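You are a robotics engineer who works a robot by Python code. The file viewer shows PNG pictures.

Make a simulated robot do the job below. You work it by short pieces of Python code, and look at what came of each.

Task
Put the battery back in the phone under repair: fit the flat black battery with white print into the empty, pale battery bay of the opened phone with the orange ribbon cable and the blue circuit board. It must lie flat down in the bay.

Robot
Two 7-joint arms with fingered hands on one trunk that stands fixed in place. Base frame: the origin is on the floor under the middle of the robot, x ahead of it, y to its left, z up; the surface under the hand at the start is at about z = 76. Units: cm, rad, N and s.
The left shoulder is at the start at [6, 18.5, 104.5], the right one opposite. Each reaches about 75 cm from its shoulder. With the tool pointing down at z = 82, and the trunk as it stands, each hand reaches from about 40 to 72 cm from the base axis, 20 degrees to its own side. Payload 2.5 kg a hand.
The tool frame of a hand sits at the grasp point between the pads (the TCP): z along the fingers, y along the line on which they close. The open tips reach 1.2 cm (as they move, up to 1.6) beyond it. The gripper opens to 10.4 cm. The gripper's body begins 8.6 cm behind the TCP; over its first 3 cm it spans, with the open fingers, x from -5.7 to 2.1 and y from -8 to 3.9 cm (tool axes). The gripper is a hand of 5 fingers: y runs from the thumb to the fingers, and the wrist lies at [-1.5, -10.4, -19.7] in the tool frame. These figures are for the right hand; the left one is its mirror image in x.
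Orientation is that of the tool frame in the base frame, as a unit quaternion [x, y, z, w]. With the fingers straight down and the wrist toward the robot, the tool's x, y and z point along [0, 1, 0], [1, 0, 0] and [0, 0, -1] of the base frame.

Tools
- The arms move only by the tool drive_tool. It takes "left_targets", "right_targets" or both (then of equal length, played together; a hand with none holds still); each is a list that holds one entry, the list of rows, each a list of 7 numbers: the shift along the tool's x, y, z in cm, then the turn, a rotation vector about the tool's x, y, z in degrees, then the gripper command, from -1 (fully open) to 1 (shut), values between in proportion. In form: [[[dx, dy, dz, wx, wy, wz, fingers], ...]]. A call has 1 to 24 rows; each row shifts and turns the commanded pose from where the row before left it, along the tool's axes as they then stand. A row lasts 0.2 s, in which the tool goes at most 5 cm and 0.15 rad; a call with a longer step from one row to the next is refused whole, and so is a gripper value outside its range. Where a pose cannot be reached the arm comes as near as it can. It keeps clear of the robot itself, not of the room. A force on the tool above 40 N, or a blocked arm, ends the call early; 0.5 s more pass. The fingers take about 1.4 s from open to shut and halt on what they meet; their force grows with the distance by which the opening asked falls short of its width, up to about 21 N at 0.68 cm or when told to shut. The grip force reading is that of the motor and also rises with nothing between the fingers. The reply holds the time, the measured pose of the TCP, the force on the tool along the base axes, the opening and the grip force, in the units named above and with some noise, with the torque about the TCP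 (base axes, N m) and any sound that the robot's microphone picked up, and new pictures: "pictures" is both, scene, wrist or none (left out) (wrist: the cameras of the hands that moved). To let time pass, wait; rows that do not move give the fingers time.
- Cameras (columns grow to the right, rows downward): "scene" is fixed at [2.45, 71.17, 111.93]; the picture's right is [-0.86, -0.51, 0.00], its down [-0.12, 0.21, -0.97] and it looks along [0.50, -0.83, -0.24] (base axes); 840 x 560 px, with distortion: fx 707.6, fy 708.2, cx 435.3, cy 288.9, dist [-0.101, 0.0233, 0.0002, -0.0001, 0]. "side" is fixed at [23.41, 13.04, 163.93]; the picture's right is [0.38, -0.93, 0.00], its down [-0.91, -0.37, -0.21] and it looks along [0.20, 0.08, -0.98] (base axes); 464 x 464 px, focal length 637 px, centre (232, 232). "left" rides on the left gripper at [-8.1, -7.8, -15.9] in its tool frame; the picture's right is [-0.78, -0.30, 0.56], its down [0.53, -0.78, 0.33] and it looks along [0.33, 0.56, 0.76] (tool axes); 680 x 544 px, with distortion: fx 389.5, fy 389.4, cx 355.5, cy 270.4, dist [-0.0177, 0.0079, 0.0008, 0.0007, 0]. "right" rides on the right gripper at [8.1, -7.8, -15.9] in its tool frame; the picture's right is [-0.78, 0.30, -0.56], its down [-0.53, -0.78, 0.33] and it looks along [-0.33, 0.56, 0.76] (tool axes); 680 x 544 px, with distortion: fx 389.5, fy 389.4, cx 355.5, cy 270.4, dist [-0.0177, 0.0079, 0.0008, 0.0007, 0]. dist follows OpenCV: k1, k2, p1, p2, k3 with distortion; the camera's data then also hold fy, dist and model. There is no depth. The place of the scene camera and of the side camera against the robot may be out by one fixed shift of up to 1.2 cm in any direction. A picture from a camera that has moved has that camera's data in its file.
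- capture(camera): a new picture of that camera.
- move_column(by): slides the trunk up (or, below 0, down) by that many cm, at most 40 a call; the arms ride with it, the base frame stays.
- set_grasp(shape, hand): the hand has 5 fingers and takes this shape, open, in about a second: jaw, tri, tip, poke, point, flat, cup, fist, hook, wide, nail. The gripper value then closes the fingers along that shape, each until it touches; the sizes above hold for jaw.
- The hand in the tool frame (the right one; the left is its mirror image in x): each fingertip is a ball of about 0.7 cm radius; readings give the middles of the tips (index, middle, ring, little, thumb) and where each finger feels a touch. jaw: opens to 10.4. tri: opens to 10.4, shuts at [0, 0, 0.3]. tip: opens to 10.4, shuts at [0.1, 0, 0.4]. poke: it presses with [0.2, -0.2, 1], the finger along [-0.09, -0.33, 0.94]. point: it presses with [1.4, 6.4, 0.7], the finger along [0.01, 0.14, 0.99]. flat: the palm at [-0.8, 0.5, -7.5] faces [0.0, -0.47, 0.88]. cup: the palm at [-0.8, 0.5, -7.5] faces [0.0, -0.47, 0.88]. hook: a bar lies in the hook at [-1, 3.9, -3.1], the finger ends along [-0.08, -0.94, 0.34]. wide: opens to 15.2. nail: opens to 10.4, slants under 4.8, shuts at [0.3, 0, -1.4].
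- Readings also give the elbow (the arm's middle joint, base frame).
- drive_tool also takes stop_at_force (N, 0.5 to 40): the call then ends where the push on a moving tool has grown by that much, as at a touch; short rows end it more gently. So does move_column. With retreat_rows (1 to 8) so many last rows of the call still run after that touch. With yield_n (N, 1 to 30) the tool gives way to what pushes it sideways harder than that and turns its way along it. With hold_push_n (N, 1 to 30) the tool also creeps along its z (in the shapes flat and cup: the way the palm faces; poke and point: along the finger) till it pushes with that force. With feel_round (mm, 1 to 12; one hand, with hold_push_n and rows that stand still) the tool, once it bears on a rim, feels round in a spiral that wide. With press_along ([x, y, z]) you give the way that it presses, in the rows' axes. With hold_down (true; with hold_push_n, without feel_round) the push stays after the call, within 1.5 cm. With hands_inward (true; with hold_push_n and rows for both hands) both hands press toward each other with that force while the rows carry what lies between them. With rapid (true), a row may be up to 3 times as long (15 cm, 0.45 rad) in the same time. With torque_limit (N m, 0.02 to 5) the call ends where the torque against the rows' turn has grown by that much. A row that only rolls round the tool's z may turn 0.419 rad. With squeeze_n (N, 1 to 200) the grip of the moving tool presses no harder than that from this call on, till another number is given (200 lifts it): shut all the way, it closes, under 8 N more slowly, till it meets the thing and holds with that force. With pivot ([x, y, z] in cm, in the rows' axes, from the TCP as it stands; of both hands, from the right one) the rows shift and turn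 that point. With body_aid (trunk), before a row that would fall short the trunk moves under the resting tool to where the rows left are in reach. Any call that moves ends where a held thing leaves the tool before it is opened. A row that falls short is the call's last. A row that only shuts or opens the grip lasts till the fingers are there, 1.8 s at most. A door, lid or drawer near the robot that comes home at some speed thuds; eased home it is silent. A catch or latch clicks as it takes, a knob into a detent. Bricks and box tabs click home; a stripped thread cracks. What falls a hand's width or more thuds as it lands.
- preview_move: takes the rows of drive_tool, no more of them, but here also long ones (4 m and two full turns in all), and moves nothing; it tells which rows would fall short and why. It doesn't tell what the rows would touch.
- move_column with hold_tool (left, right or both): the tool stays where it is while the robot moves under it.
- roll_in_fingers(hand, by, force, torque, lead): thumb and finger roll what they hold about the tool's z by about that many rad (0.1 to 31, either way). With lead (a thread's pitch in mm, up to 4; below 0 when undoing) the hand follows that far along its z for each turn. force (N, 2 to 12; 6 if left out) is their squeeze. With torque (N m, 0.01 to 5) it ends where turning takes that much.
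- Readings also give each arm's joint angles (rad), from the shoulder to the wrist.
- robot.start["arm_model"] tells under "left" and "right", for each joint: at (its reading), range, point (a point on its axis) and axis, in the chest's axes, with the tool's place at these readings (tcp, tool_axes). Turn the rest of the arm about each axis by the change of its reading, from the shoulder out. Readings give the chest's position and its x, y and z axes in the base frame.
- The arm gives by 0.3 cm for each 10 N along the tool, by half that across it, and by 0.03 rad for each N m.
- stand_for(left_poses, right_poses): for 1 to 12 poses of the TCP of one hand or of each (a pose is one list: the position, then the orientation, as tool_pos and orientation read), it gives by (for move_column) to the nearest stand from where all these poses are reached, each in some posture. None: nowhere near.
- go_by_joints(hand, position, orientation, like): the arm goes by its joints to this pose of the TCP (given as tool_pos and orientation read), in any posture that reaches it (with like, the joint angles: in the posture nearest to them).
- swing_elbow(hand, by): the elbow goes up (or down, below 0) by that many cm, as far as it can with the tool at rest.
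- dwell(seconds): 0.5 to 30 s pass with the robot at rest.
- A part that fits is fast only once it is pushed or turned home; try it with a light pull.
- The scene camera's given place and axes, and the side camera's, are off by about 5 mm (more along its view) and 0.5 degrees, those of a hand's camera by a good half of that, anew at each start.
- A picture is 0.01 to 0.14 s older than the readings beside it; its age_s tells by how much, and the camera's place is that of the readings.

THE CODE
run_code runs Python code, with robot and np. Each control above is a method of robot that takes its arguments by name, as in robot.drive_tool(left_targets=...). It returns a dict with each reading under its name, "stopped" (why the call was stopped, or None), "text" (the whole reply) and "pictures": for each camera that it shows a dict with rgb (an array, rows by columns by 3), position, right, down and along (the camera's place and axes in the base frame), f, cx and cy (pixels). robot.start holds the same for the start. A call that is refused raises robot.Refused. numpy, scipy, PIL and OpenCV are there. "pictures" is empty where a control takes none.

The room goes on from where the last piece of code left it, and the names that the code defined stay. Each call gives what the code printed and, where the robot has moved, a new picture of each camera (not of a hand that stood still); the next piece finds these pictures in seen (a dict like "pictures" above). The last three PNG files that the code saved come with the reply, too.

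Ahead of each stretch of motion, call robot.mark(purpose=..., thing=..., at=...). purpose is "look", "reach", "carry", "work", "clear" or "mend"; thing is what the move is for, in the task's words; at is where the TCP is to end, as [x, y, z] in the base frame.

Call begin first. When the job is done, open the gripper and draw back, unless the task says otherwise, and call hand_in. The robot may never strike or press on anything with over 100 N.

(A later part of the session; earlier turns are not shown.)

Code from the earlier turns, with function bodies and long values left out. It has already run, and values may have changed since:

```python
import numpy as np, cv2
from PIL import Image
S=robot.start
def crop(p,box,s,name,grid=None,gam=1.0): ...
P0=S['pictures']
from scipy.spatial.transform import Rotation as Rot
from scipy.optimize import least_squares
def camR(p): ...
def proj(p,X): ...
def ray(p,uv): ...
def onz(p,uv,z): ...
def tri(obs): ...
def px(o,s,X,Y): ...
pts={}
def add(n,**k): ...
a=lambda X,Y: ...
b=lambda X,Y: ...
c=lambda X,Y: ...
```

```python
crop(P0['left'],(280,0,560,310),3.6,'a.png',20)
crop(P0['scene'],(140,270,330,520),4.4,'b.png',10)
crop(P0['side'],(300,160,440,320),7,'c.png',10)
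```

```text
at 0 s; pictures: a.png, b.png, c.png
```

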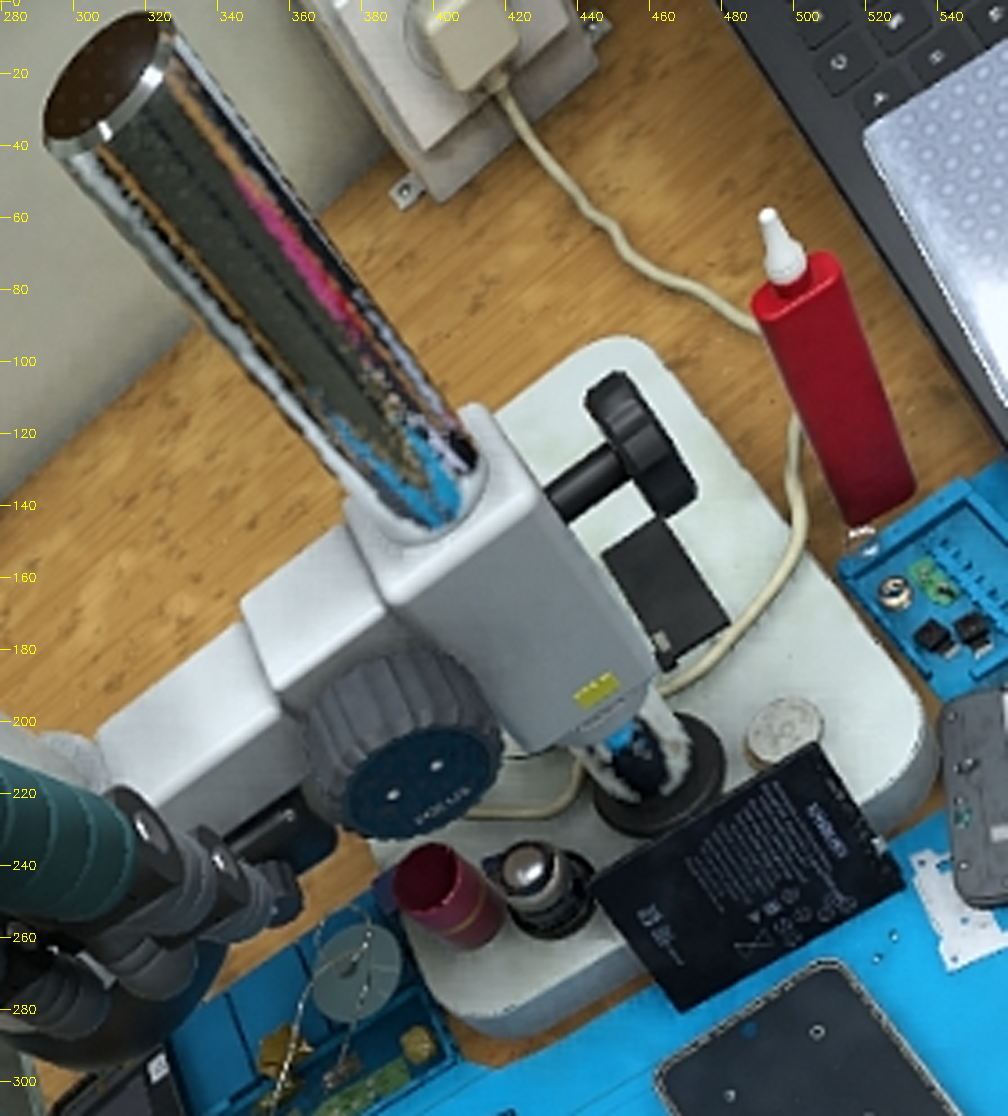

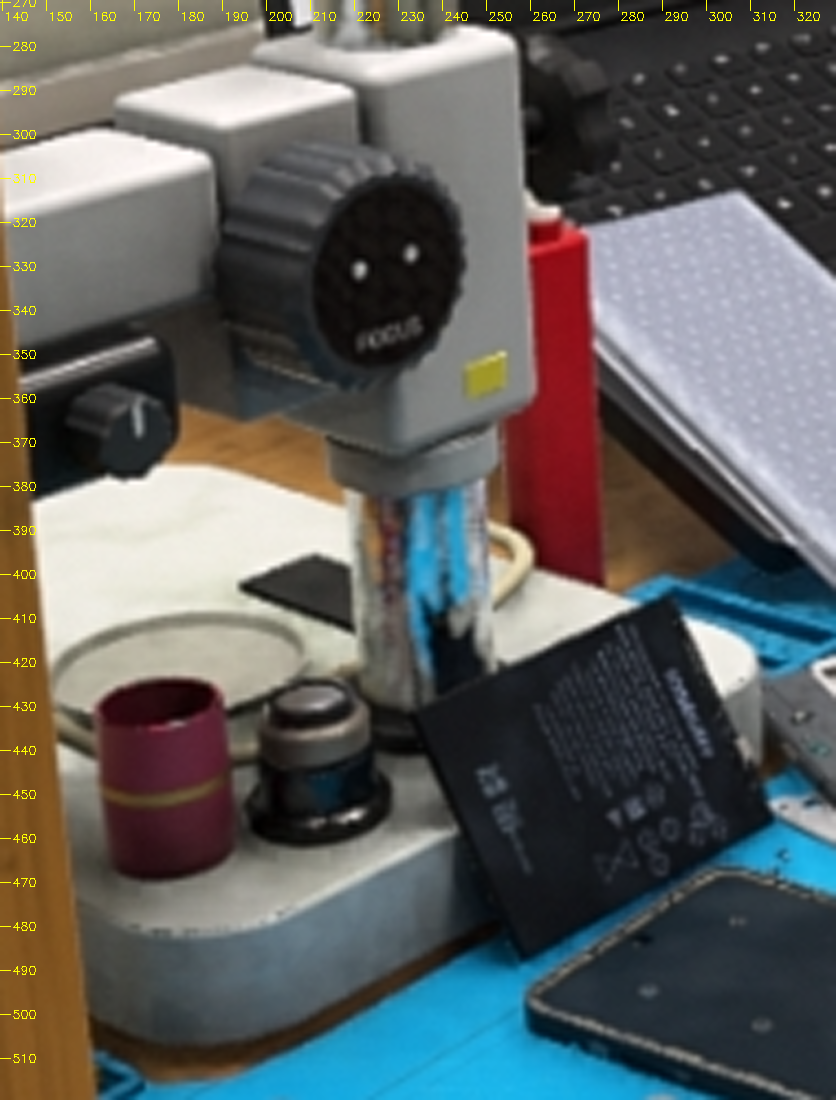

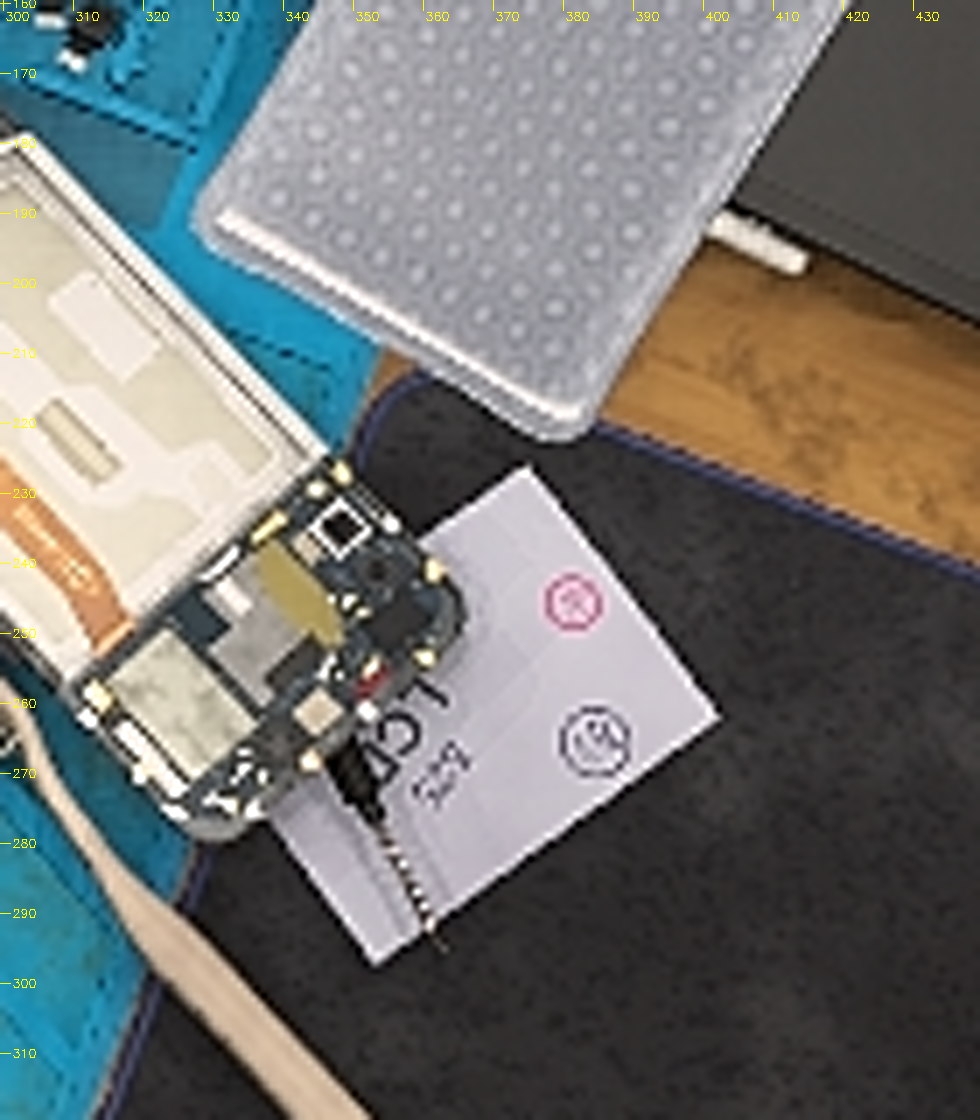

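```python
l=lambda X,Y:px((280,0),3.6,X,Y); sc=lambda X,Y:px((140,270),4.4,X,Y); sd=lambda X,Y:px((100,0),4,X,Y)
sd2=lambda X,Y:px((300,160),7,X,Y); r=lambda X,Y:px((0,320),5,X,Y)
add('knobL',scene=sc(360,269),left=l(393,794),side=sd(366,420))
add('knobR',scene=sc(411,253),left=l(436,765),side=sd(408,437))
add('ylabel',scene=sc(485,374),left=l(597,689),side=sd(565,475))
add('poletop',scene=px((100,100),2.5,301,119),left=l(106,75),side=sd(602,55))
add('lens',scene=sc(310,697),left=l(526,868),side=sd(423,482))
add('tube',scene=sc(160,703),left=l(426,877))
add('coin',left=l(786,731),side=px((192,125),13,982,283))
add('glue',left=l(767,213),side=sd(1008,323))
add('pink',right=r(550,612),side=sd2(573,602),scene=px((305,385),8,1103,118))
add('oval',right=r(538,777),side=sd2(595,741))
add('p1',right=r(540,453),side=sd2(527,465))
add('p2',right=r(694,739),side=sd2(721,716))
add('p3',right=r(162,1096),side=sd2(375,967))
add('cam',right=r(256,541),side=sd2(341,528),left=px((535,155),9,1247,155))
add('red',right=r(242,735),side=sd2(372,681),scene=px((305,385),8,997,154))
add('beige',right=r(153,779),side=sd2(318,711),scene=px((305,385),8,1028,189))
add('yd',right=r(238,493),side=sd2(317,488),left=px((535,155),9,1141,160))
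pts['B']['right']=r(265,450)
def adj(p,v):
    q=dict(p); q['position']=p['position']+v[:3]
    R=camR(p)@Rot.from_rotvec(v[3:]).as_matrix().T
    q['right'],q['down'],q['along']=R; return q
cams=['scene','side','left','right']
names=list(pts)
X0=np.array([tri([(P0[c_],uv) for c_,uv in pts[n].items()])[0] for n in names])
sig={'scene':(0.6,0.5),'side':(0.6,0.5),'left':(0.25,0.28),'right':(0.25,0.28)}
def res(v):
    C={c_:adj(P0[c_],v[6*i:6*i+6]) for i,c_ in enumerate(cams)}
    X=v[24:].reshape(-1,3); out=[]
    for i,c_ in enumerate(cams):
        out+=list(v[6*i:6*i+3]/sig[c_][0])+list(np.degrees(v[6*i+3:6*i+6])/sig[c_][1])
    for n,x in zip(names,X):
        for c_,uv in pts[n].items(): out+=list((proj(C[c_],x)[0]-uv)/0.4)
    return np.array(out)
sol=least_squares(res,np.r_[np.zeros(24),X0.ravel()],loss='soft_l1')
C0={c_:adj(P0[c_],sol.x[6*i:6*i+6]) for i,c_ in enumerate(cams)}
for i,c_ in enumerate(cams): print(c_,sol.x[6*i:6*i+3].round(2),np.degrees(sol.x[6*i+3:6*i+6]).round(2))
W={}
for n in names:
    W[n],e=tri([(C0[c_],uv) for c_,uv in pts[n].items()]); print(n,W[n].round(2),np.abs(e).max())
def ortho(p,z,xr,yr,s,name=None,gam=1):
    xs=np.arange(xr[1],xr[0],-1/s); ys=np.arange(yr[1],yr[0],-1/s)
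    Xg,Yg=np.meshgrid(xs,ys,indexing='ij')
    uv=proj(p,np.stack([Xg.ravel(),Yg.ravel(),np.full(Xg.size,z)],1)).reshape(*Xg.shape,2).astype(np.float32)
    im=cv2.remap(p['rgb'],uv[...,0],uv[...,1],cv2.INTER_CUBIC).copy()
    for x in range(int(xr[0]),int(xr[1])+1):
        Y=int((xr[1]-x)*s); cv2.putText(im,str(x),(0,Y+4),0,0.4,(255,255,0),1)
        for y in range(int(yr[0]),int(yr[1])+1):
            cv2.circle(im,(int((yr[1]-y)*s),Y),1,(255,0,0),-1)
    for y in range(int(yr[0]),int(yr[1])+1): cv2.putText(im,str(y),(int((yr[1]-y)*s)-6,12),0,0.4,(255,255,0),1)
    if name: Image.fromarray(im).save(name)
    return im
ortho(C0['side'],79.3,(38,60),(2,35),36,'a.png');ortho(C0['left'],79.3,(38,60),(2,35),36,'b.png');ortho(C0['scene'],79.3,(38,60),(2,35),36,'c.png');
```

```text
scene [-0.11 -0.   -0.01] [-0.37  0.39  0.23]
side [ 0.05 -0.2  -0.21] [-0.07 -0.09  0.12]
left [-0.04  0.05  0.41] [-0.01 -0.11 -0.07]
right [ 0.05 -0.01 -0.25] [ 0.02 -0.05 -0.07]
bTL [51.28 27.23 81.96] 0.4
bTR [51.09 19.15 81.95] 0.5
bBR [47.95 19.28 76.92] 0.2
bBL [48.21 27.37 76.95] 0.4
bsq [48.94 23.02 78.54] 0.2
btri [48.96 23.61 78.56] 0.1
bqr [50.11 26.28 80.3 ] 0.2
scr1 [46.67 20.45 76.87] 0.1
bluedot [46.28 25.71 77.23] 0.2
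A [51.65 13.41 77.82] 0.4
B [47.63  5.54 78.2 ] 0.4
C [41.51  8.64 77.69] 0.5
D [45.55 16.56 77.48] 0.3
sq [47.51 16.24 77.59] 0.1
pillk [47.93 12.93 77.35] 0.2
pillb [47.15 13.33 77.4 ] 0.4
rect [46.14 10.16 77.51] 0.1
patch [48.57 10.5  77.56] 0.2
green [48.6  16.8  77.63] 0.1
s1 [45.05 23.96 77.23] 0.1
s2 [44.66 27.3  77.22] 0.1
s3 [41.78 24.09 77.2 ] 0.0
s4 [41.73 27.07 77.22] 0.2
plate [44.98 19.39 76.88] 0.3
knobL [50.21 28.89 92.88] 0.1
knobR [50.16 27.52 92.89] 0.2
ylabel [52.52 23.36 88.56] 0.1
poletop [ 54.77  23.65 108.98] 0.1
lens [52.91 28.65 82.46] 1.3
tube [54.41 31.64 83.13] 0.1
coin [53.31 19.6  80.08] 0.3
glue [61.67 12.26 90.35] 0.0
pink [46.13 -0.54 76.98] 14.4
oval [44.51 -1.48 76.84] 0.2
p1 [49.36  1.6  76.52] 0.0
p2 [45.91 -3.62 76.85] 0.2
p3 [38.71  1.   76.62] 0.1
cam [46.34  4.77 78.01] 0.2
red [43.69  3.16 78.06] 0.1
beige [42.73  3.92 78.  ] 0.2
yd [46.91  5.48 78.05] 0.1
at 0 s; pictures: a.png, b.png, c.png
```

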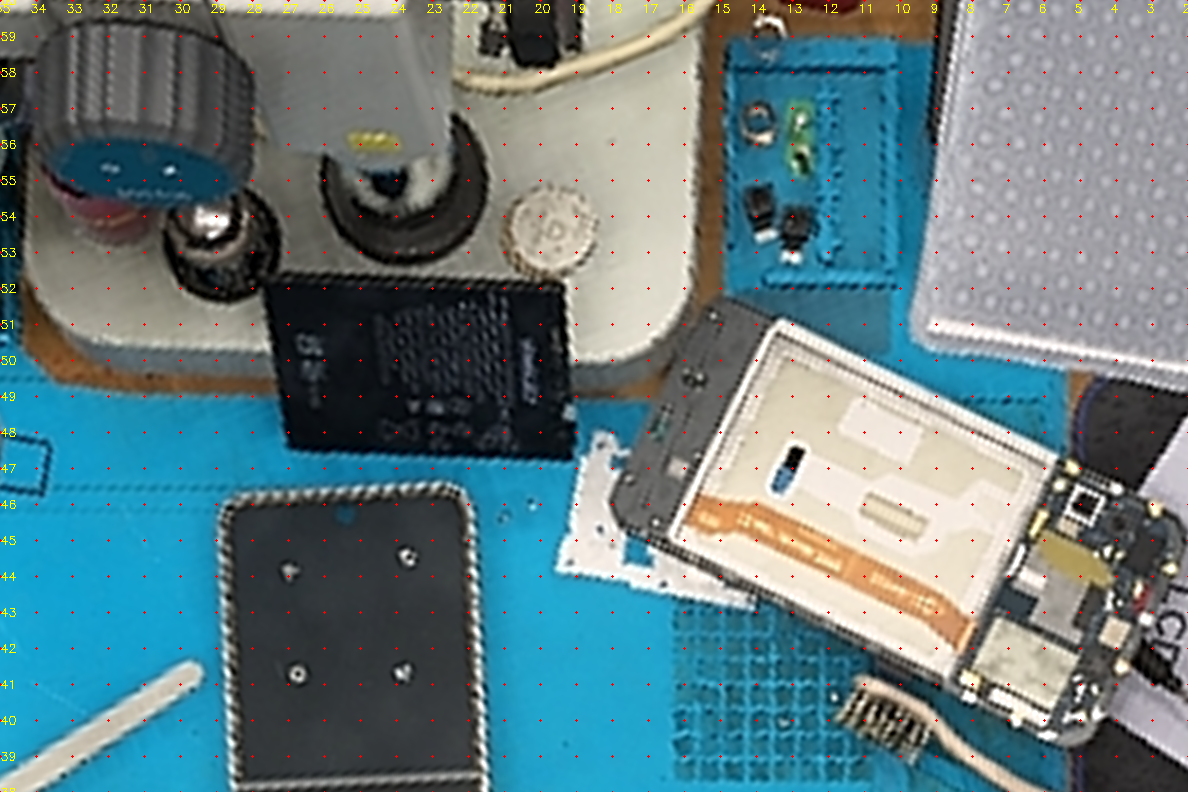

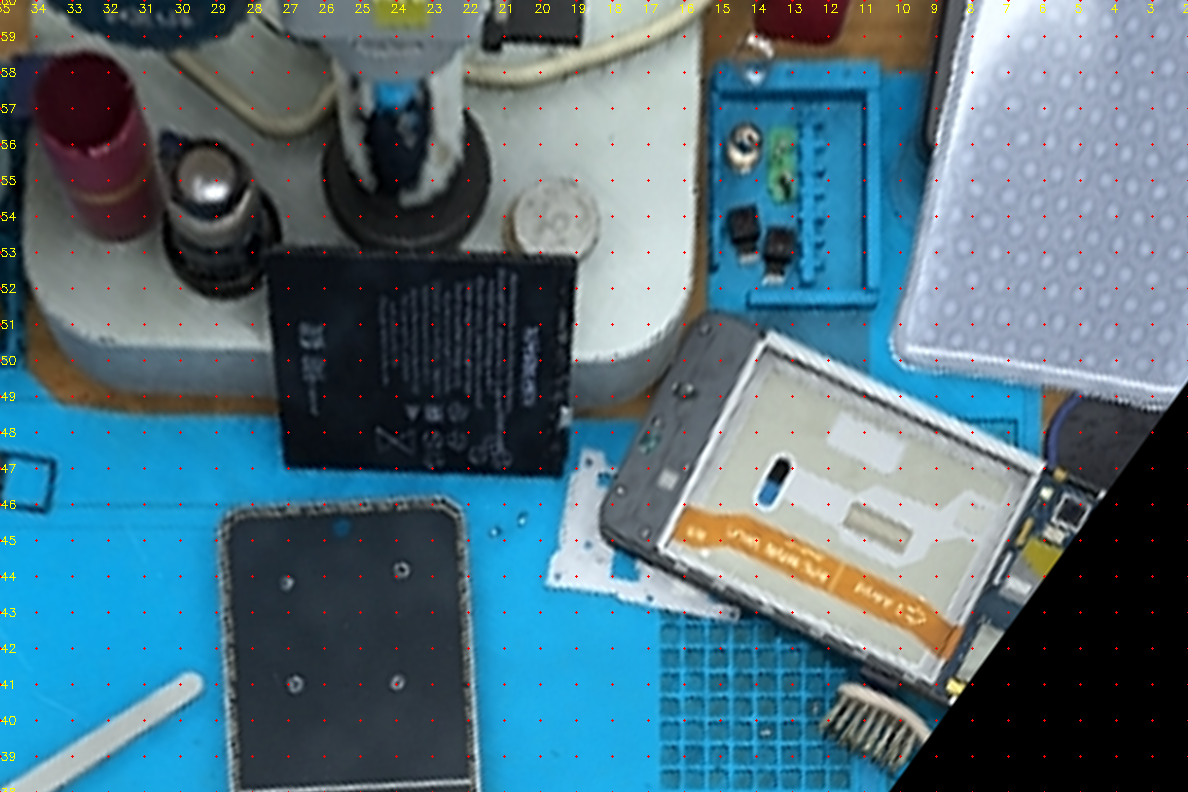

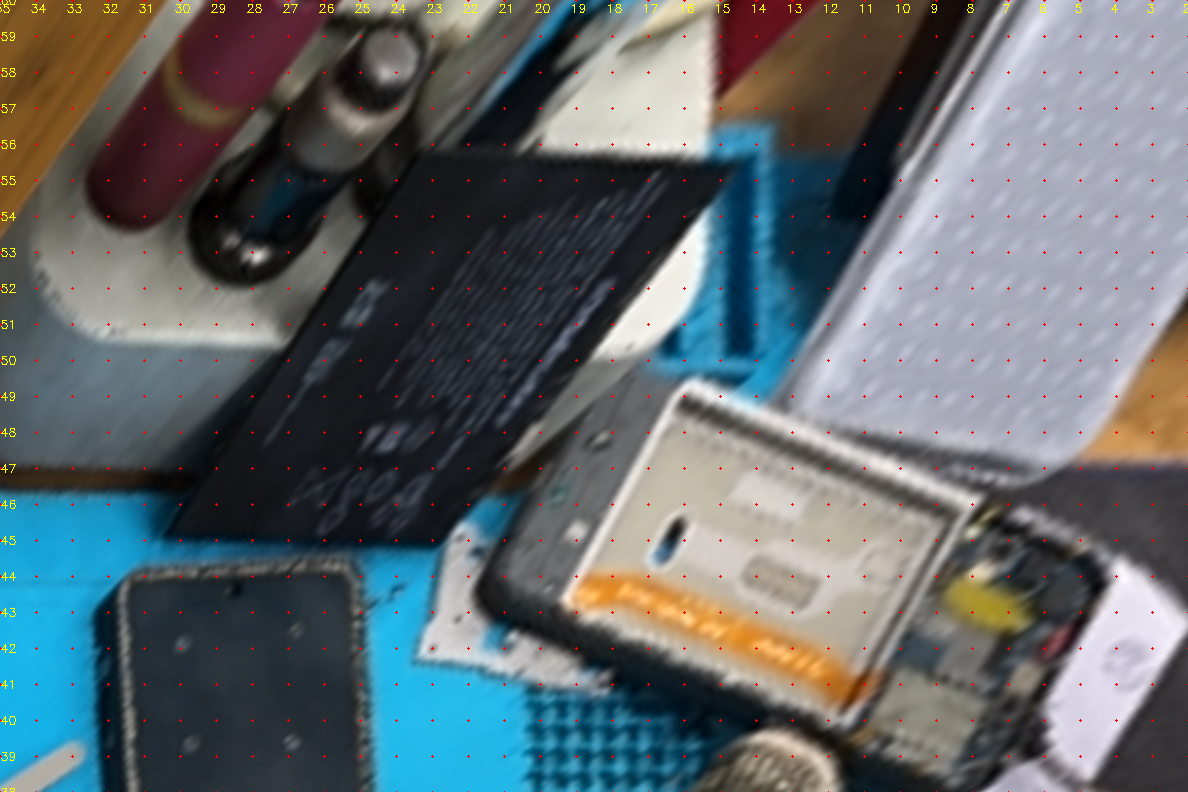

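```python
pts['oval']['scene']=pts['pink'].pop('scene')
def refit():
    global sol,C0,W
    sol=least_squares(res,sol.x,loss='soft_l1')
    C0={c_:adj(P0[c_],sol.x[6*i:6*i+6]) for i,c_ in enumerate(cams)}
    for n in names: W[n]=tri([(C0[c_],uv) for c_,uv in pts[n].items()])[0]
refit()
for n in ['bTL','bTR','bBR','bBL','A','B','C','D','rect']: print(n,W[n].round(2))
def unit(v): v=np.asarray(v,float); return v/np.linalg.norm(v)
def pose(r,h='right'): return np.array(r[h+'_tool_pos'],float),Rot.from_quat(r[h+'_orientation']).as_matrix()
def rows_from(p0,R0,way):
    out=[];p,R=p0,R0
    for q,Q,g in way:
        out.append([*map(float,R.T@(q-p)),*map(float,Rot.from_matrix(R.T@Q).as_rotvec(degrees=True)),float(g)]); p,R=q,Q
    return out
def slerp(R0,R1,t): return R0@Rot.from_rotvec(t*Rot.from_matrix(R0.T@R1).as_rotvec()).as_matrix()
bl=unit(W['bTL']+W['bBL']-W['bTR']-W['bBR']); bs=W['bTL']+W['bTR']-W['bBL']-W['bBR']; bs=unit(bs-bl*(bs@bl)); bn=np.cross(bl,bs)
bc=(W['bTL']+W['bBL']+W['bTR']+W['bBR'])/4
print(bl,bs,bn,bc)
th=np.radians(35); fw=unit(np.cross(bl,[0,0,1]))
zt=fw*np.cos(th)-np.array([0,0,1])*np.sin(th); zt=unit(zt-bl*(zt@bl))
Rg=np.stack([np.cross(bl,zt),bl,zt],1)
pin=bc+bs*1.35+bn*0.2*np.sign(bn[0])
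pg=pin-zt*0.35
print(Rg,pin,pg)
p0,R0=pose(S)
pre=pg-zt*7
print(robot.preview_move(right_targets=[rows_from(p0,R0,[(pre,Rg,-1),(pg,Rg,-1)])])['text'])
robot.mark(purpose='reach',thing='black battery',at=list(map(float,pg)))
r=robot.set_grasp(shape='tip',hand='right'); print(r['text'])
```

```text
bTL [51.26 27.21 82.04]
bTR [51.07 19.13 82.03]
bBR [47.93 19.27 77.  ]
bBL [48.2  27.35 77.03]
A [51.62 13.4  77.91]
B [47.61  5.54 78.29]
C [41.49  8.64 77.77]
D [45.54 16.55 77.56]
rect [46.12 10.15 77.6 ]
[0.02795362 0.99960695 0.00212859] [ 0.52616385 -0.01652445  0.85022264] [ 0.84992364 -0.02264681 -0.52641897] [49.61647142 23.24038472 79.52399144]
[[-0.57330268  0.02795362  0.81886667]
 [ 0.01777651  0.99960695 -0.0216779 ]
 [-0.8191508   0.00212859 -0.57357427]] [50.49677735 23.21354735 80.56650821] [50.21017402 23.22113461 80.76725921]
every row is in reach
right fingertips at the last pose, as now bent (base frame): [[50.2, 29.0, 80.2], [51.3, 29.0, 81.6], [51.9, 29.0, 83.2], [51.2, 28.8, 85.5], [50.1, 17.3, 80.8]]
t: 0.9
left_tool_pos: [34.65, 29.71, 105.02]
left_orientation: [0.707, 0.707, -0.001, 0.0]
left_force: [-0.2, -0.1, 0.3]
left_moment: [0.0, 0.02, -0.01]
left_width: 10.35
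left_finger_force: 0.0
left_shape: jaw
left_fingertips: [[-0.57, 5.81, 0.25], [1.15, 5.93, 0.34], [2.74, 5.97, 0.02], [4.28, 5.72, -1.93], [-0.03, -5.87, 0.17]]
left_joint angles: [0.215, 1.812, 0.524, 2.091, 1.799, -1.531, 0.628]
left_elbow: [5.95, 44.33, 112.1]
right_tool_pos: [53.99, -5.4, 107.32]
right_orientation: [0.706, 0.708, 0.0, 0.0]
right_force: [0.3, 0.1, 0.3]
right_moment: [-0.02, -0.01, 0.04]
right_width: 10.33
right_finger_force: 0.1
right_shape: tip
right_fingertips: [[0.05, 5.8, 0.27], [-0.86, -0.36, -4.25], [-2.54, -0.81, -5.15], [-3.66, -0.96, -5.52], [0.0, -5.88, 0.19]]
right_joint angles: [1.946, 0.318, -1.269, 1.237, -1.887, 1.684, -2.278]
right_elbow: [30.33, -24.77, 114.71]
trunk travel left (down, up): [-60.0, 25.0]
chest position: [0.31, 0.17, 104.38]
chest axes: [[1.0, 0.0, -0.0032], [-0.0001, 1.0, -0.0014], [0.0032, 0.0014, 1.0]]
at 1 s; pictures: scene, side
```

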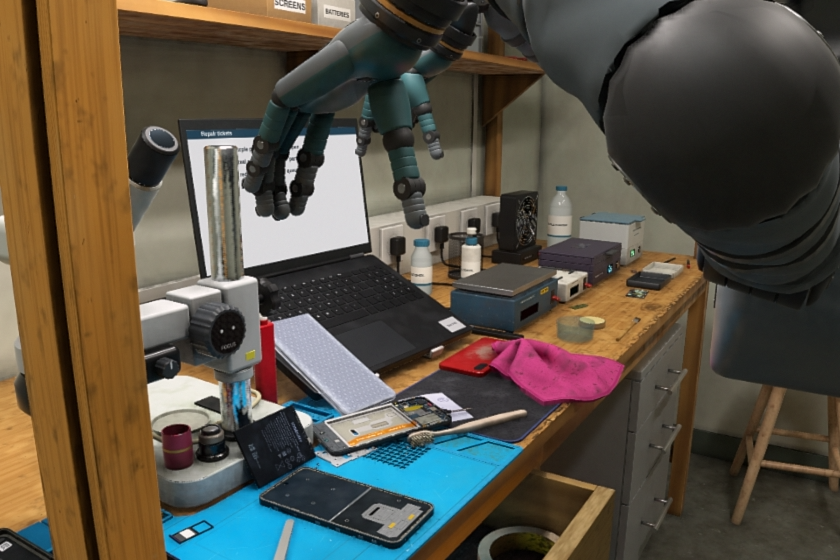

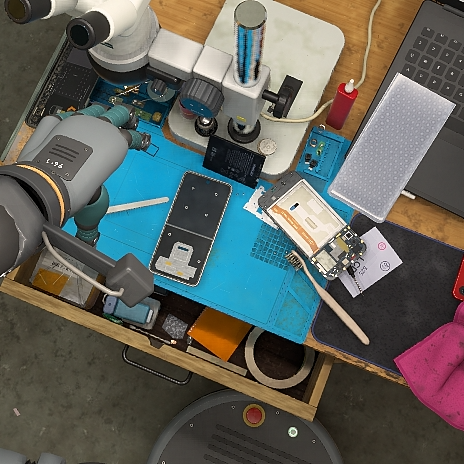

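```python
def bez(ps,t):
    ps=[np.asarray(p,float) for p in ps]
    while len(ps)>1: ps=[a*(1-t)+b*t for a,b in zip(ps[:-1],ps[1:])]
    return ps[0]
def ease(t,k=0.6): return (1-k)*t+k*(0.5-0.5*np.cos(np.pi*t))
def check(rows):
    a=np.array(rows); print('max step',np.linalg.norm(a[:,:3],axis=1).max().round(2),'max turn',np.radians(np.linalg.norm(a[:,3:6],axis=1).max()).round(3),len(a))
cap=robot.capture(camera='right'); print(cap.keys())
PR1=cap['pictures']['right']
crop(PR1,(260,160,560,520),3,'a.png',20,0.7)
p0,R0=pose(r)
pre=pg-zt*5
N=18
way=[(bez([p0,[50,4,99],pre-zt*5+np.array([2,-3,1]),pre],ease(i/N)),slerp(R0,Rg,ease(i/N)),-1) for i in range(1,N+1)]
rows=rows_from(p0,R0,way); check(rows)
for w in way[::2]: print(w[0].round(1),(w[0]+w[1]@[-1.5,-10.4,-19.7]).round(1),(w[0]+w[1]@[8.1,-7.8,-15.9]).round(1))
print(robot.preview_move(right_targets=[rows])['text'])
pl=unit(W['A']+W['D']-W['B']-W['C']); ps=W['A']+W['B']-W['C']-W['D']; ps=unit(ps-pl*(ps@pl)); pn=np.cross(ps,pl); pc=(W['A']+W['B']+W['C']+W['D'])/4
print(pl,ps,pn,pc)
Bb=np.stack([bs,bl,np.cross(bs,bl)],1); Bp=np.stack([ps,pl,pn],1)
Rp=Bp@Rot.from_euler('y',-11,degrees=True).as_matrix()@Bb.T@Rg
pp=pc+ps*1.35+pn*1.1
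print(Rp)
print(robot.preview_move(right_targets=[rows_from(p0,R0,[(pre,Rg,-1),(pg,Rg,-1),(pre,Rg,-1),(pp+[0,0,4],Rp,-1),(pp,Rp,-1)])])['text'])
```

```text
dict_keys(['stopped', 'text', 'taken', 'pictures'])
max step 3.37 max turn 0.131 18
[ 53.7  -4.6 106.6] [ 42.9  -6.2 126.2] [ 45.2   3.5 122.2]
[ 52.7  -2.2 104.6] [ 41.   -3.8 123.5] [ 42.4   5.8 119.1]
[ 51.2   1.5 101.5] [ 38.3  -0.5 119.6] [ 38.6   8.9 114.5]
[49.5  6.3 97.8] [ 35.2   3.5 114.8] [ 34.4  12.2 108.7]
[47.8 11.4 93.8] [ 32.5   7.3 109.6] [ 30.7  15.  102.4]
[46.5 16.1 90.1] [ 30.5  10.5 104.7] [28.1 16.9 96.6]
[45.8 19.7 87.1] [ 29.7  12.5 100.8] [27.  17.5 91.8]
[45.7 22.  85.1] [29.7 13.3 98.1] [27.1 17.2 88.5]
[46.  23.1 84. ] [30.3 13.4 96.6] [27.9 16.4 86.6]
every row is in reach
right fingertips at the last pose, as now bent (base frame): [[46.5, 29.1, 83.5], [43.2, 23.0, 86.9], [43.3, 22.5, 88.7], [43.6, 22.4, 89.9], [46.1, 17.4, 83.6]]
[ 0.45498039  0.8898895  -0.03300794] [ 0.88953473 -0.45244745  0.06339769] [-0.04148258  0.05820641  0.99744233] [46.5644781  11.03081344 77.88482894]
[[-0.8757764   0.45498039  0.16127162]
 [ 0.44043663  0.8898895  -0.11879501]
 [-0.19756332 -0.03300794 -0.97973426]]
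every row is in reach
right fingertips at the last pose, as now bent (base frame): [[50.3, 15.6, 78.7], [47.6, 10.2, 83.5], [48.7, 9.2, 84.7], [49.5, 8.7, 85.4], [45.0, 5.1, 79.2]]
at 1 s; pictures: scene, side, a.png
```

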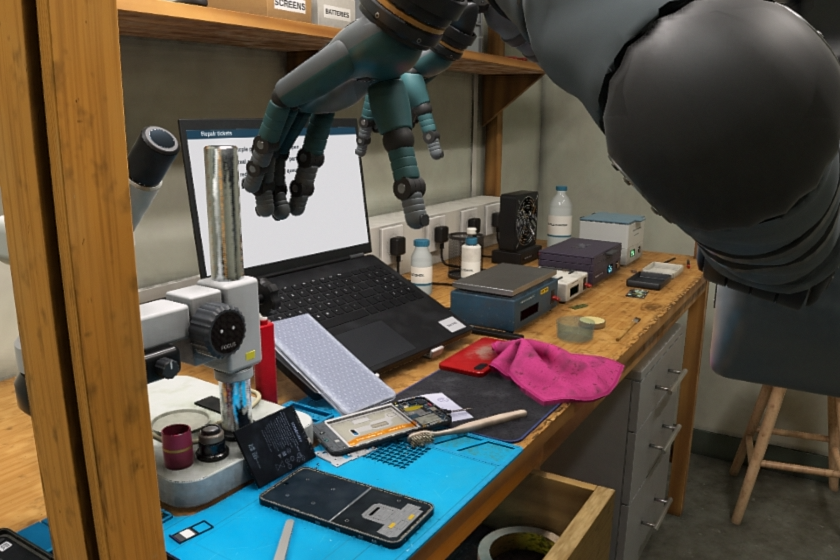

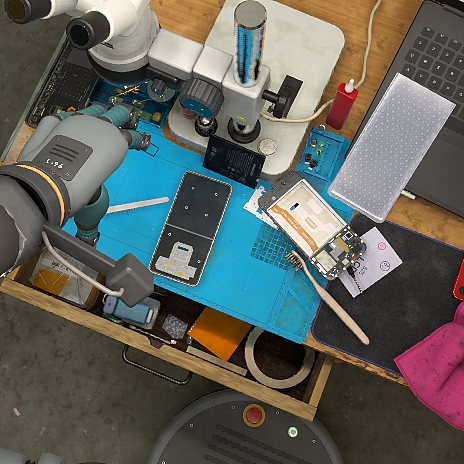

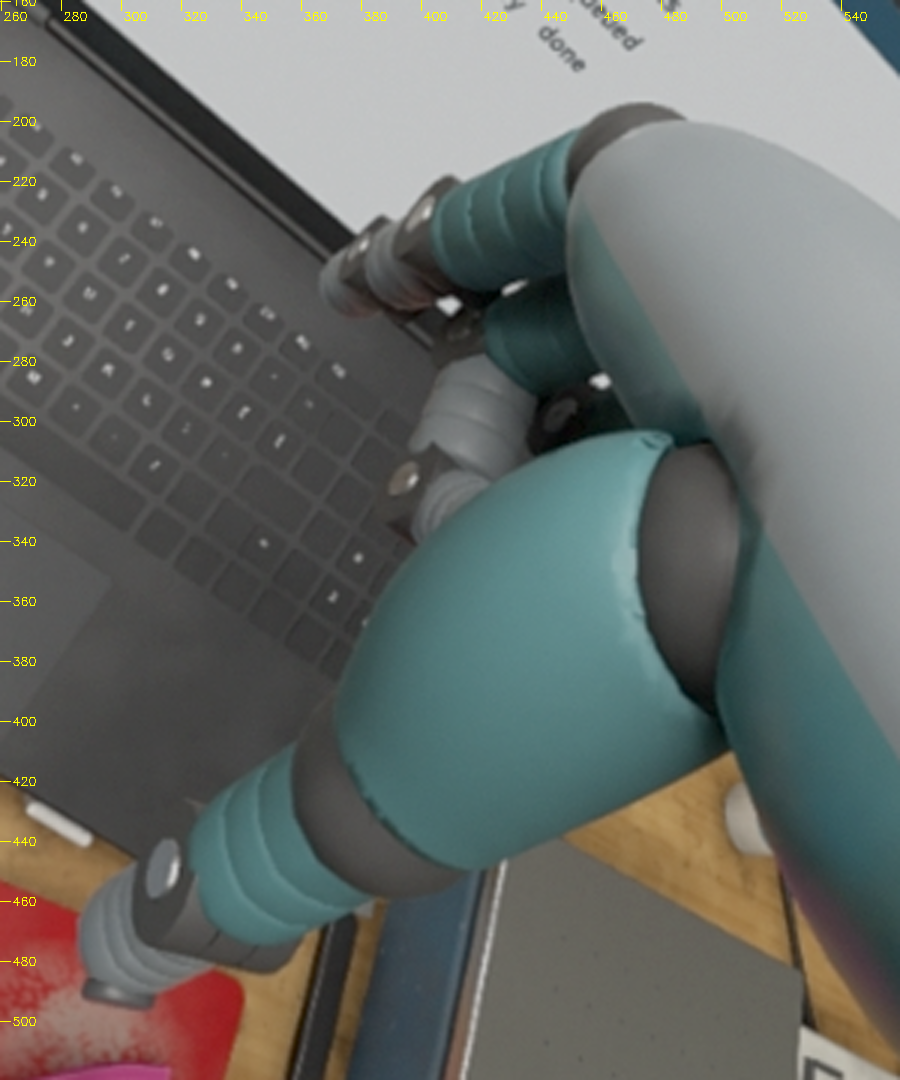

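```python
robot.mark(purpose='reach',thing='black battery',at=list(map(float,pg)))
r=robot.drive_tool(right_targets=[rows],pictures='none'); print(r['text'])
cmd_p,cmd_R=way[-1][0],way[-1][1]
def snap(cs=('right','left','scene','side')): return {c_:robot.capture(camera=c_)['pictures'][c_] for c_ in cs}
P2=snap(); r2=r
print(cmd_p,Rot.from_matrix(cmd_R).as_quat())
Image.fromarray(P2['left']['rgb']).save('a.png')
```

```text
t: 5.6
left_tool_pos: [34.69, 29.75, 104.96]
left_orientation: [0.707, 0.707, -0.001, 0.0]
left_force: [-0.4, 0.1, -0.3]
left_moment: [0.02, -0.03, -0.01]
left_width: 10.35
left_finger_force: 0.1
left_shape: jaw
left_fingertips: [[-0.57, 5.81, 0.25], [1.15, 5.93, 0.34], [2.74, 5.97, 0.02], [4.28, 5.72, -1.93], [-0.03, -5.87, 0.17]]
left_joint angles: [0.201, 1.817, 0.534, 2.091, 1.801, -1.527, 0.63]
left_elbow: [6.14, 44.58, 111.85]
right_tool_pos: [46.15, 23.27, 83.7]
right_orientation: [0.016, 0.887, -0.009, 0.461]
right_force: [-0.3, 0.6, 0.3]
right_moment: [-0.04, 0.03, -0.01]
right_width: 10.4
right_finger_force: 0.1
right_shape: tip
right_fingertips: [[0.08, 5.78, 0.21], [-0.93, -0.4, -4.64], [-2.56, -0.71, -5.48], [-3.63, -0.85, -6.23], [-0.03, -5.91, 0.14]]
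right_joint angles: [1.443, -0.168, -1.751, 1.532, -2.801, 1.004, -2.857]
right_elbow: [32.26, -11.97, 100.79]
right joints allow a turn about the tool's z of: [0.0, -0.349]
trunk travel left (down, up): [-60.0, 25.0]
chest position: [0.26, 0.31, 104.39]
chest axes: [[1.0, 0.0, -0.0029], [0.0, 1.0, -0.0026], [0.0029, 0.0026, 1.0]]
[46.11584064 23.32952413 83.63513053] [ 0.0128902   0.88691655 -0.00551047  0.46171691]
at 6 s; pictures: scene, right, side, a.png
```

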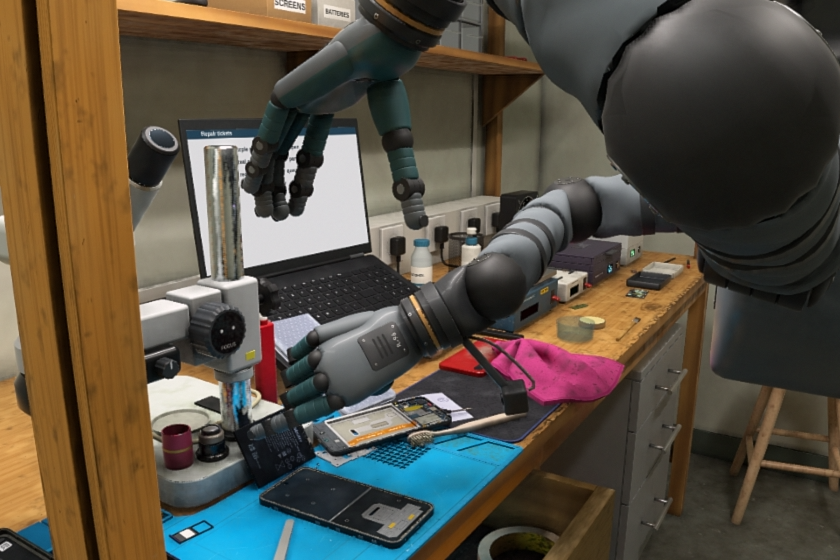

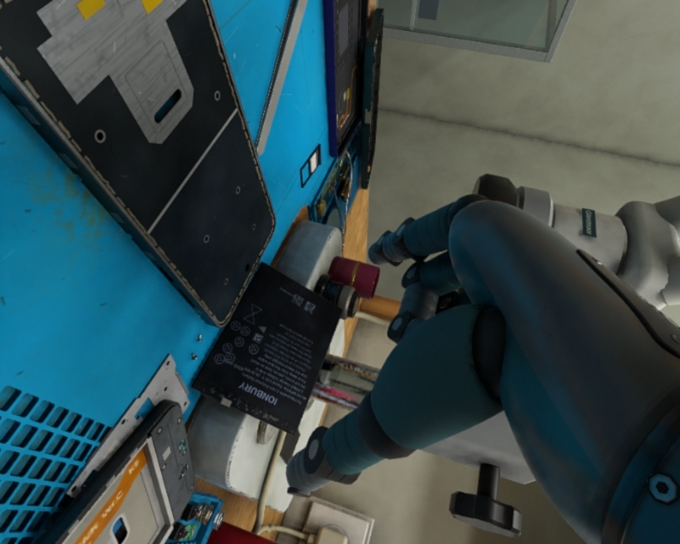

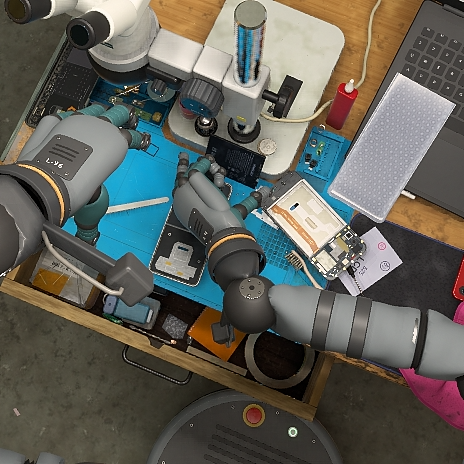

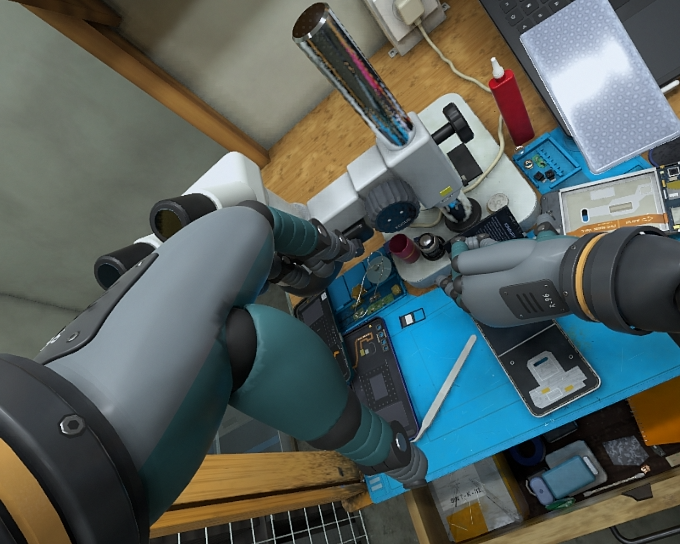

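```python
crop(P2['right'],(170,240,410,510),4,'a.png',10,0.6)
crop(P2['right'],(0,340,220,544),5,'b.png',10,0.8)
im=crop(P2['scene'],(220,330,350,495),7,'c.png',10,0.7)
for n in ['bTL','bTR','bBR','bBL','bsq','btri','bqr','scr1','s1','s2','s3','s4','plate','sq','green','D','pillb','pillk','A']:
    print(n,proj(P2['right'],W[n]).round(1))
p,R=pose(r2)
for t in (0,4):
    X=p+R@np.array(r2['right_fingertips'][t]); print(X,proj(P2['right'],X),proj(C0['scene'],X),proj(C0['side'],X),proj(C0['left'],X))
```

```text
bTL [[347.  313.9]]
bTR [[301.7 436.8]]
bBR [[203.8 390.4]]
bBL [[270.4 267.8]]
bsq [[267.  341.9]]
btri [[271.5 333. ]]
bqr [[317.2 311.2]]
scr1 [[206.3 360.2]]
s1 [[236.6 287.7]]
s2 [[262.6 233.7]]
s3 [[218.5 247. ]]
s4 [[248.5 199.1]]
plate [[182.6 368.3]]
sq [[180.5 455.5]]
green [[195.7 447.4]]
D [[164.8 439.6]]
pillb [[136.  526.2]]
pillk [[138.  536.6]]
A [[185.8 527.7]]
[46.48790262 29.04125712 83.50683404] [[379.29734687 255.99794514]] [[255.44678811 436.63701241]] [[183.11507744 157.37885778]] [[442.23908116 282.67799319]]
[46.06485345 17.3590799  83.65128041] [[308.35734557 469.26141768]] [[338.83437207 395.15153782]] [[264.24407818 192.18088744]] [[545.01604959 222.77038677]]
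at 6 s; pictures: a.png, b.png, c.png
```

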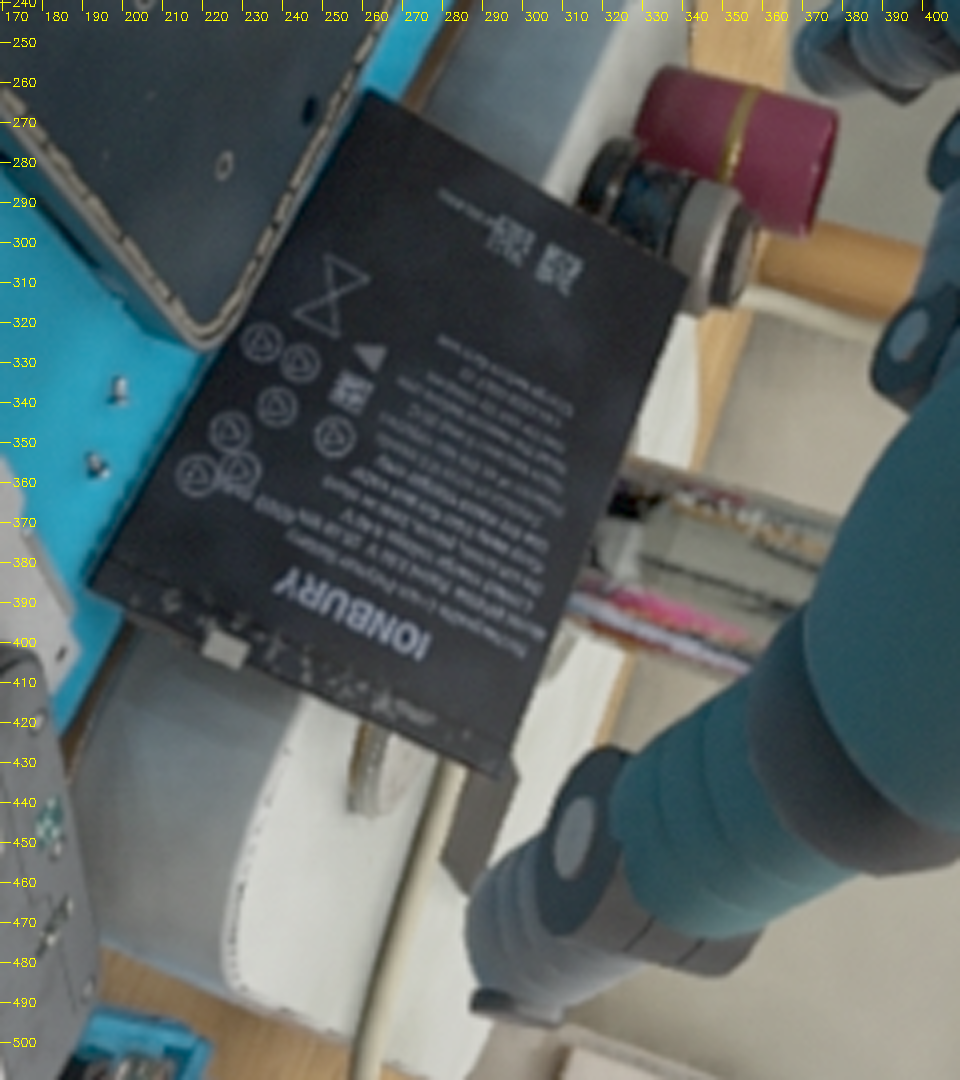

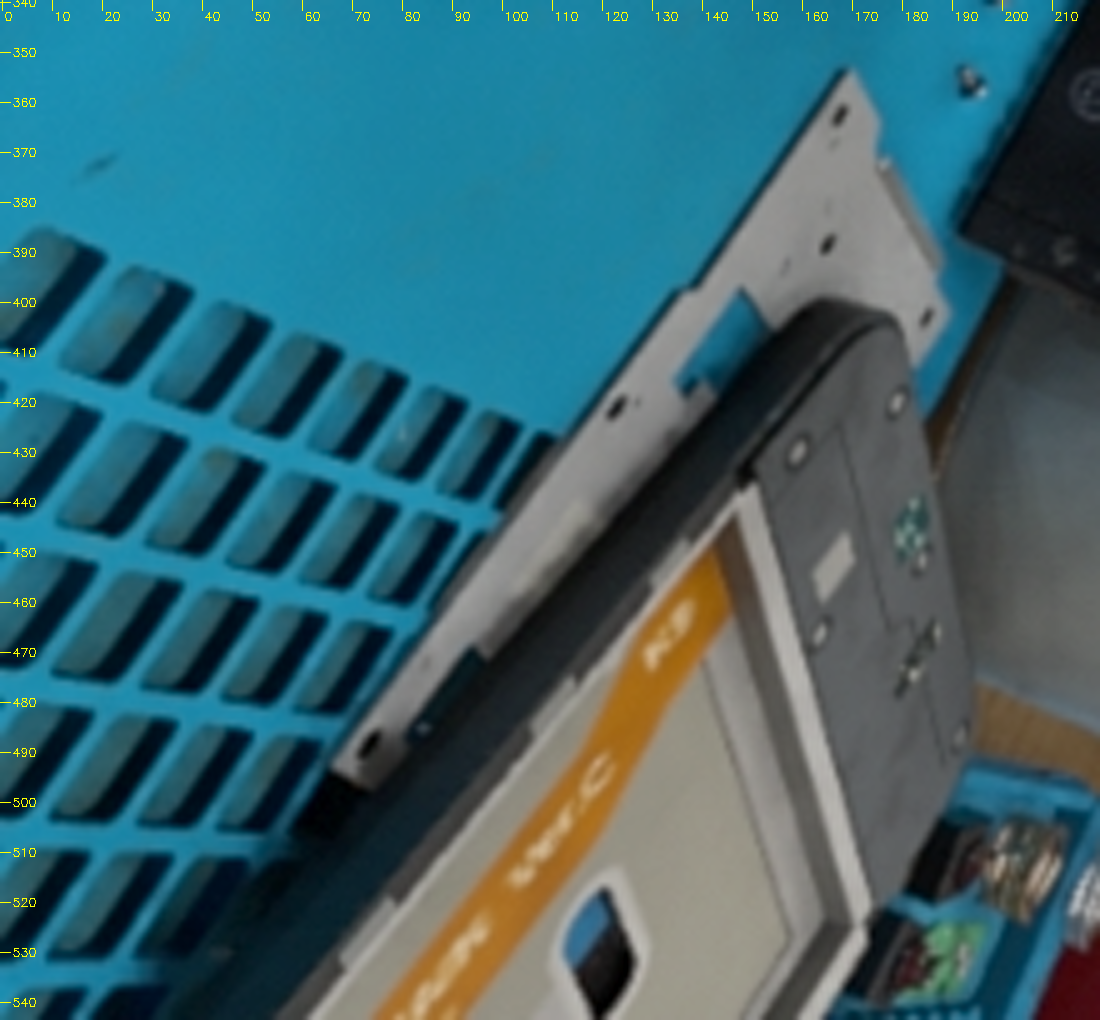

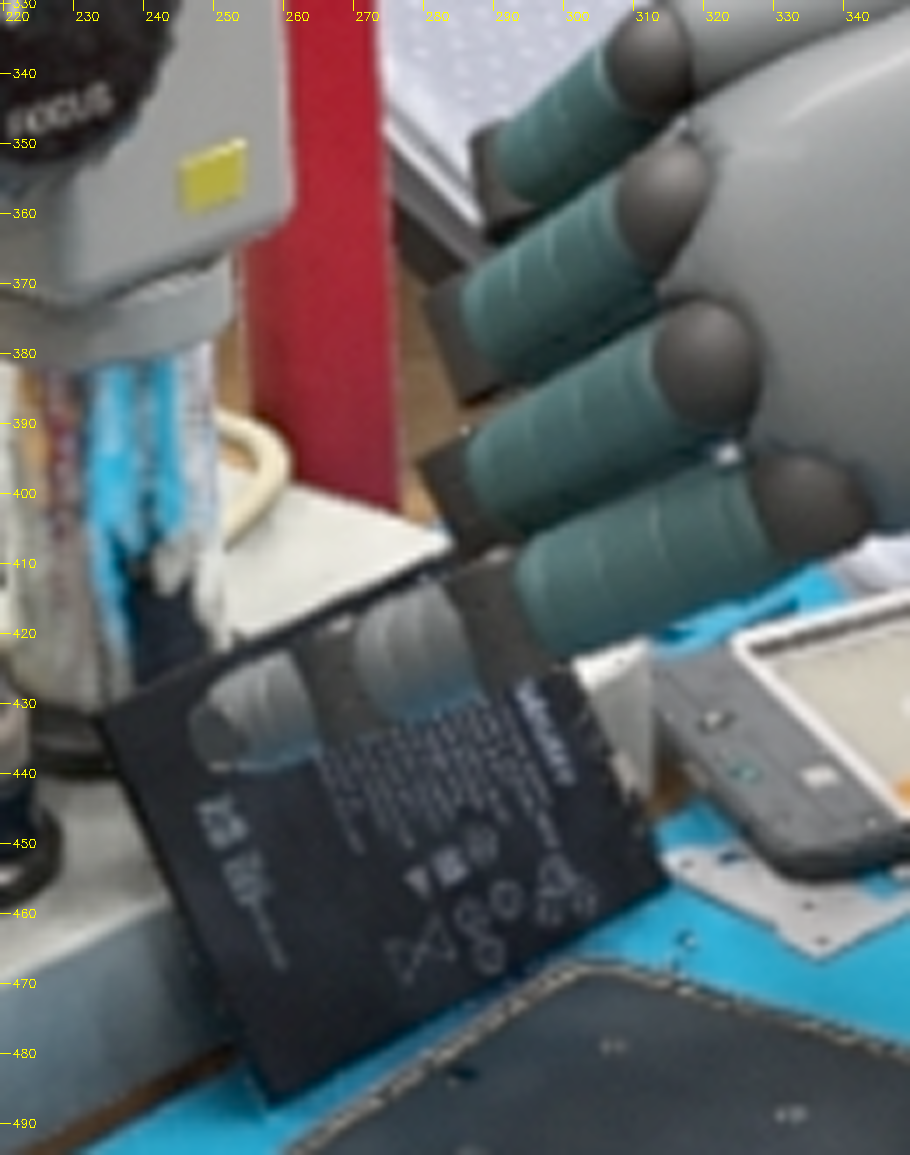

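```python
shots={'scene':('scene',P0['scene']),'side':('side',P0['side']),'left':('left',P0['left']),'right':('right',P0['right']),'r2':('right',P2['right'])}
a=lambda X,Y:px((170,240),4,X,Y); b=lambda X,Y:px((0,340),5,X,Y)
for n,uv in dict(bTL=a(688,277),bTR=a(498,774),bBR=a(88,586),bBL=a(366,87),bsq=a(351,392),btri=a(372,355),bqr=a(558,268),scr1=a(97,466),s1=a(224,164),bluedot=a(310,109),
  plate=b(840,115),sq=b(834,566),green=b(910,530),D=b(742,484),A=b(868,932),pillb=b(590,930),pillk=b(608,980)).items(): pts[n]['r2']=uv
pts['s2']['r2']=np.array([253.,226.5]); pts['s3']['r2']=np.array([206.,239.]); pts['s4']['r2']=np.array([238.,190.])
crop(P2['right'],(190,170,280,260),8,'a.png',10,0.6)
def circ(p,X,rad=0.7):
    d=unit(X-p['position']); u=unit(np.cross(d,[0.1,0.2,1])); v=np.cross(d,u); t=np.linspace(0,2*np.pi,40)
    return proj(p,X+rad*(np.outer(np.cos(t),u)+np.outer(np.sin(t),v)))
def over(p,box,s,name,curves,gam=0.7,grid=10):
    c=crop(p,box,s,name,grid,gam)
    for uv,col in curves:
        q=((np.array(uv)-box[:2]+0.5)*s*16).astype(np.int32)
        cv2.polylines(c,[q],True,col,1,cv2.LINE_AA,4)
    Image.fromarray(c).save(name); return c
p,R=pose(r2); T2=[p+R@np.array(r2['right_fingertips'][t]) for t in (0,4)]
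c1=over(P2['right'],(350,215,430,285),8,'b.png',[(circ(P2['right'],T2[0]),(255,0,0))])
c2=over(P2['right'],(270,435,350,505),8,'b.png',[(circ(P2['right'],T2[1]),(255,0,0))])
Image.fromarray(np.hstack([c1,c2])).save('b.png')
c1=over(P2['left'],(420,260,470,310),10,'c.png',[(circ(C0['left'],T2[0]),(255,0,0))])
c2=over(P2['left'],(520,200,570,250),10,'c.png',[(circ(C0['left'],T2[1]),(255,0,0))])
c3=over(P2['side'],(158,135,208,185),10,'c.png',[(circ(C0['side'],T2[0]),(255,0,0))])
c4=over(P2['side'],(235,170,285,220),10,'c.png',[(circ(C0['side'],T2[1]),(255,0,0))])
Image.fromarray(np.vstack([np.hstack([c1,c2]),np.hstack([c3,c4])])).save('c.png')
```

```text
at 6 s; pictures: a.png, b.png, c.png
```

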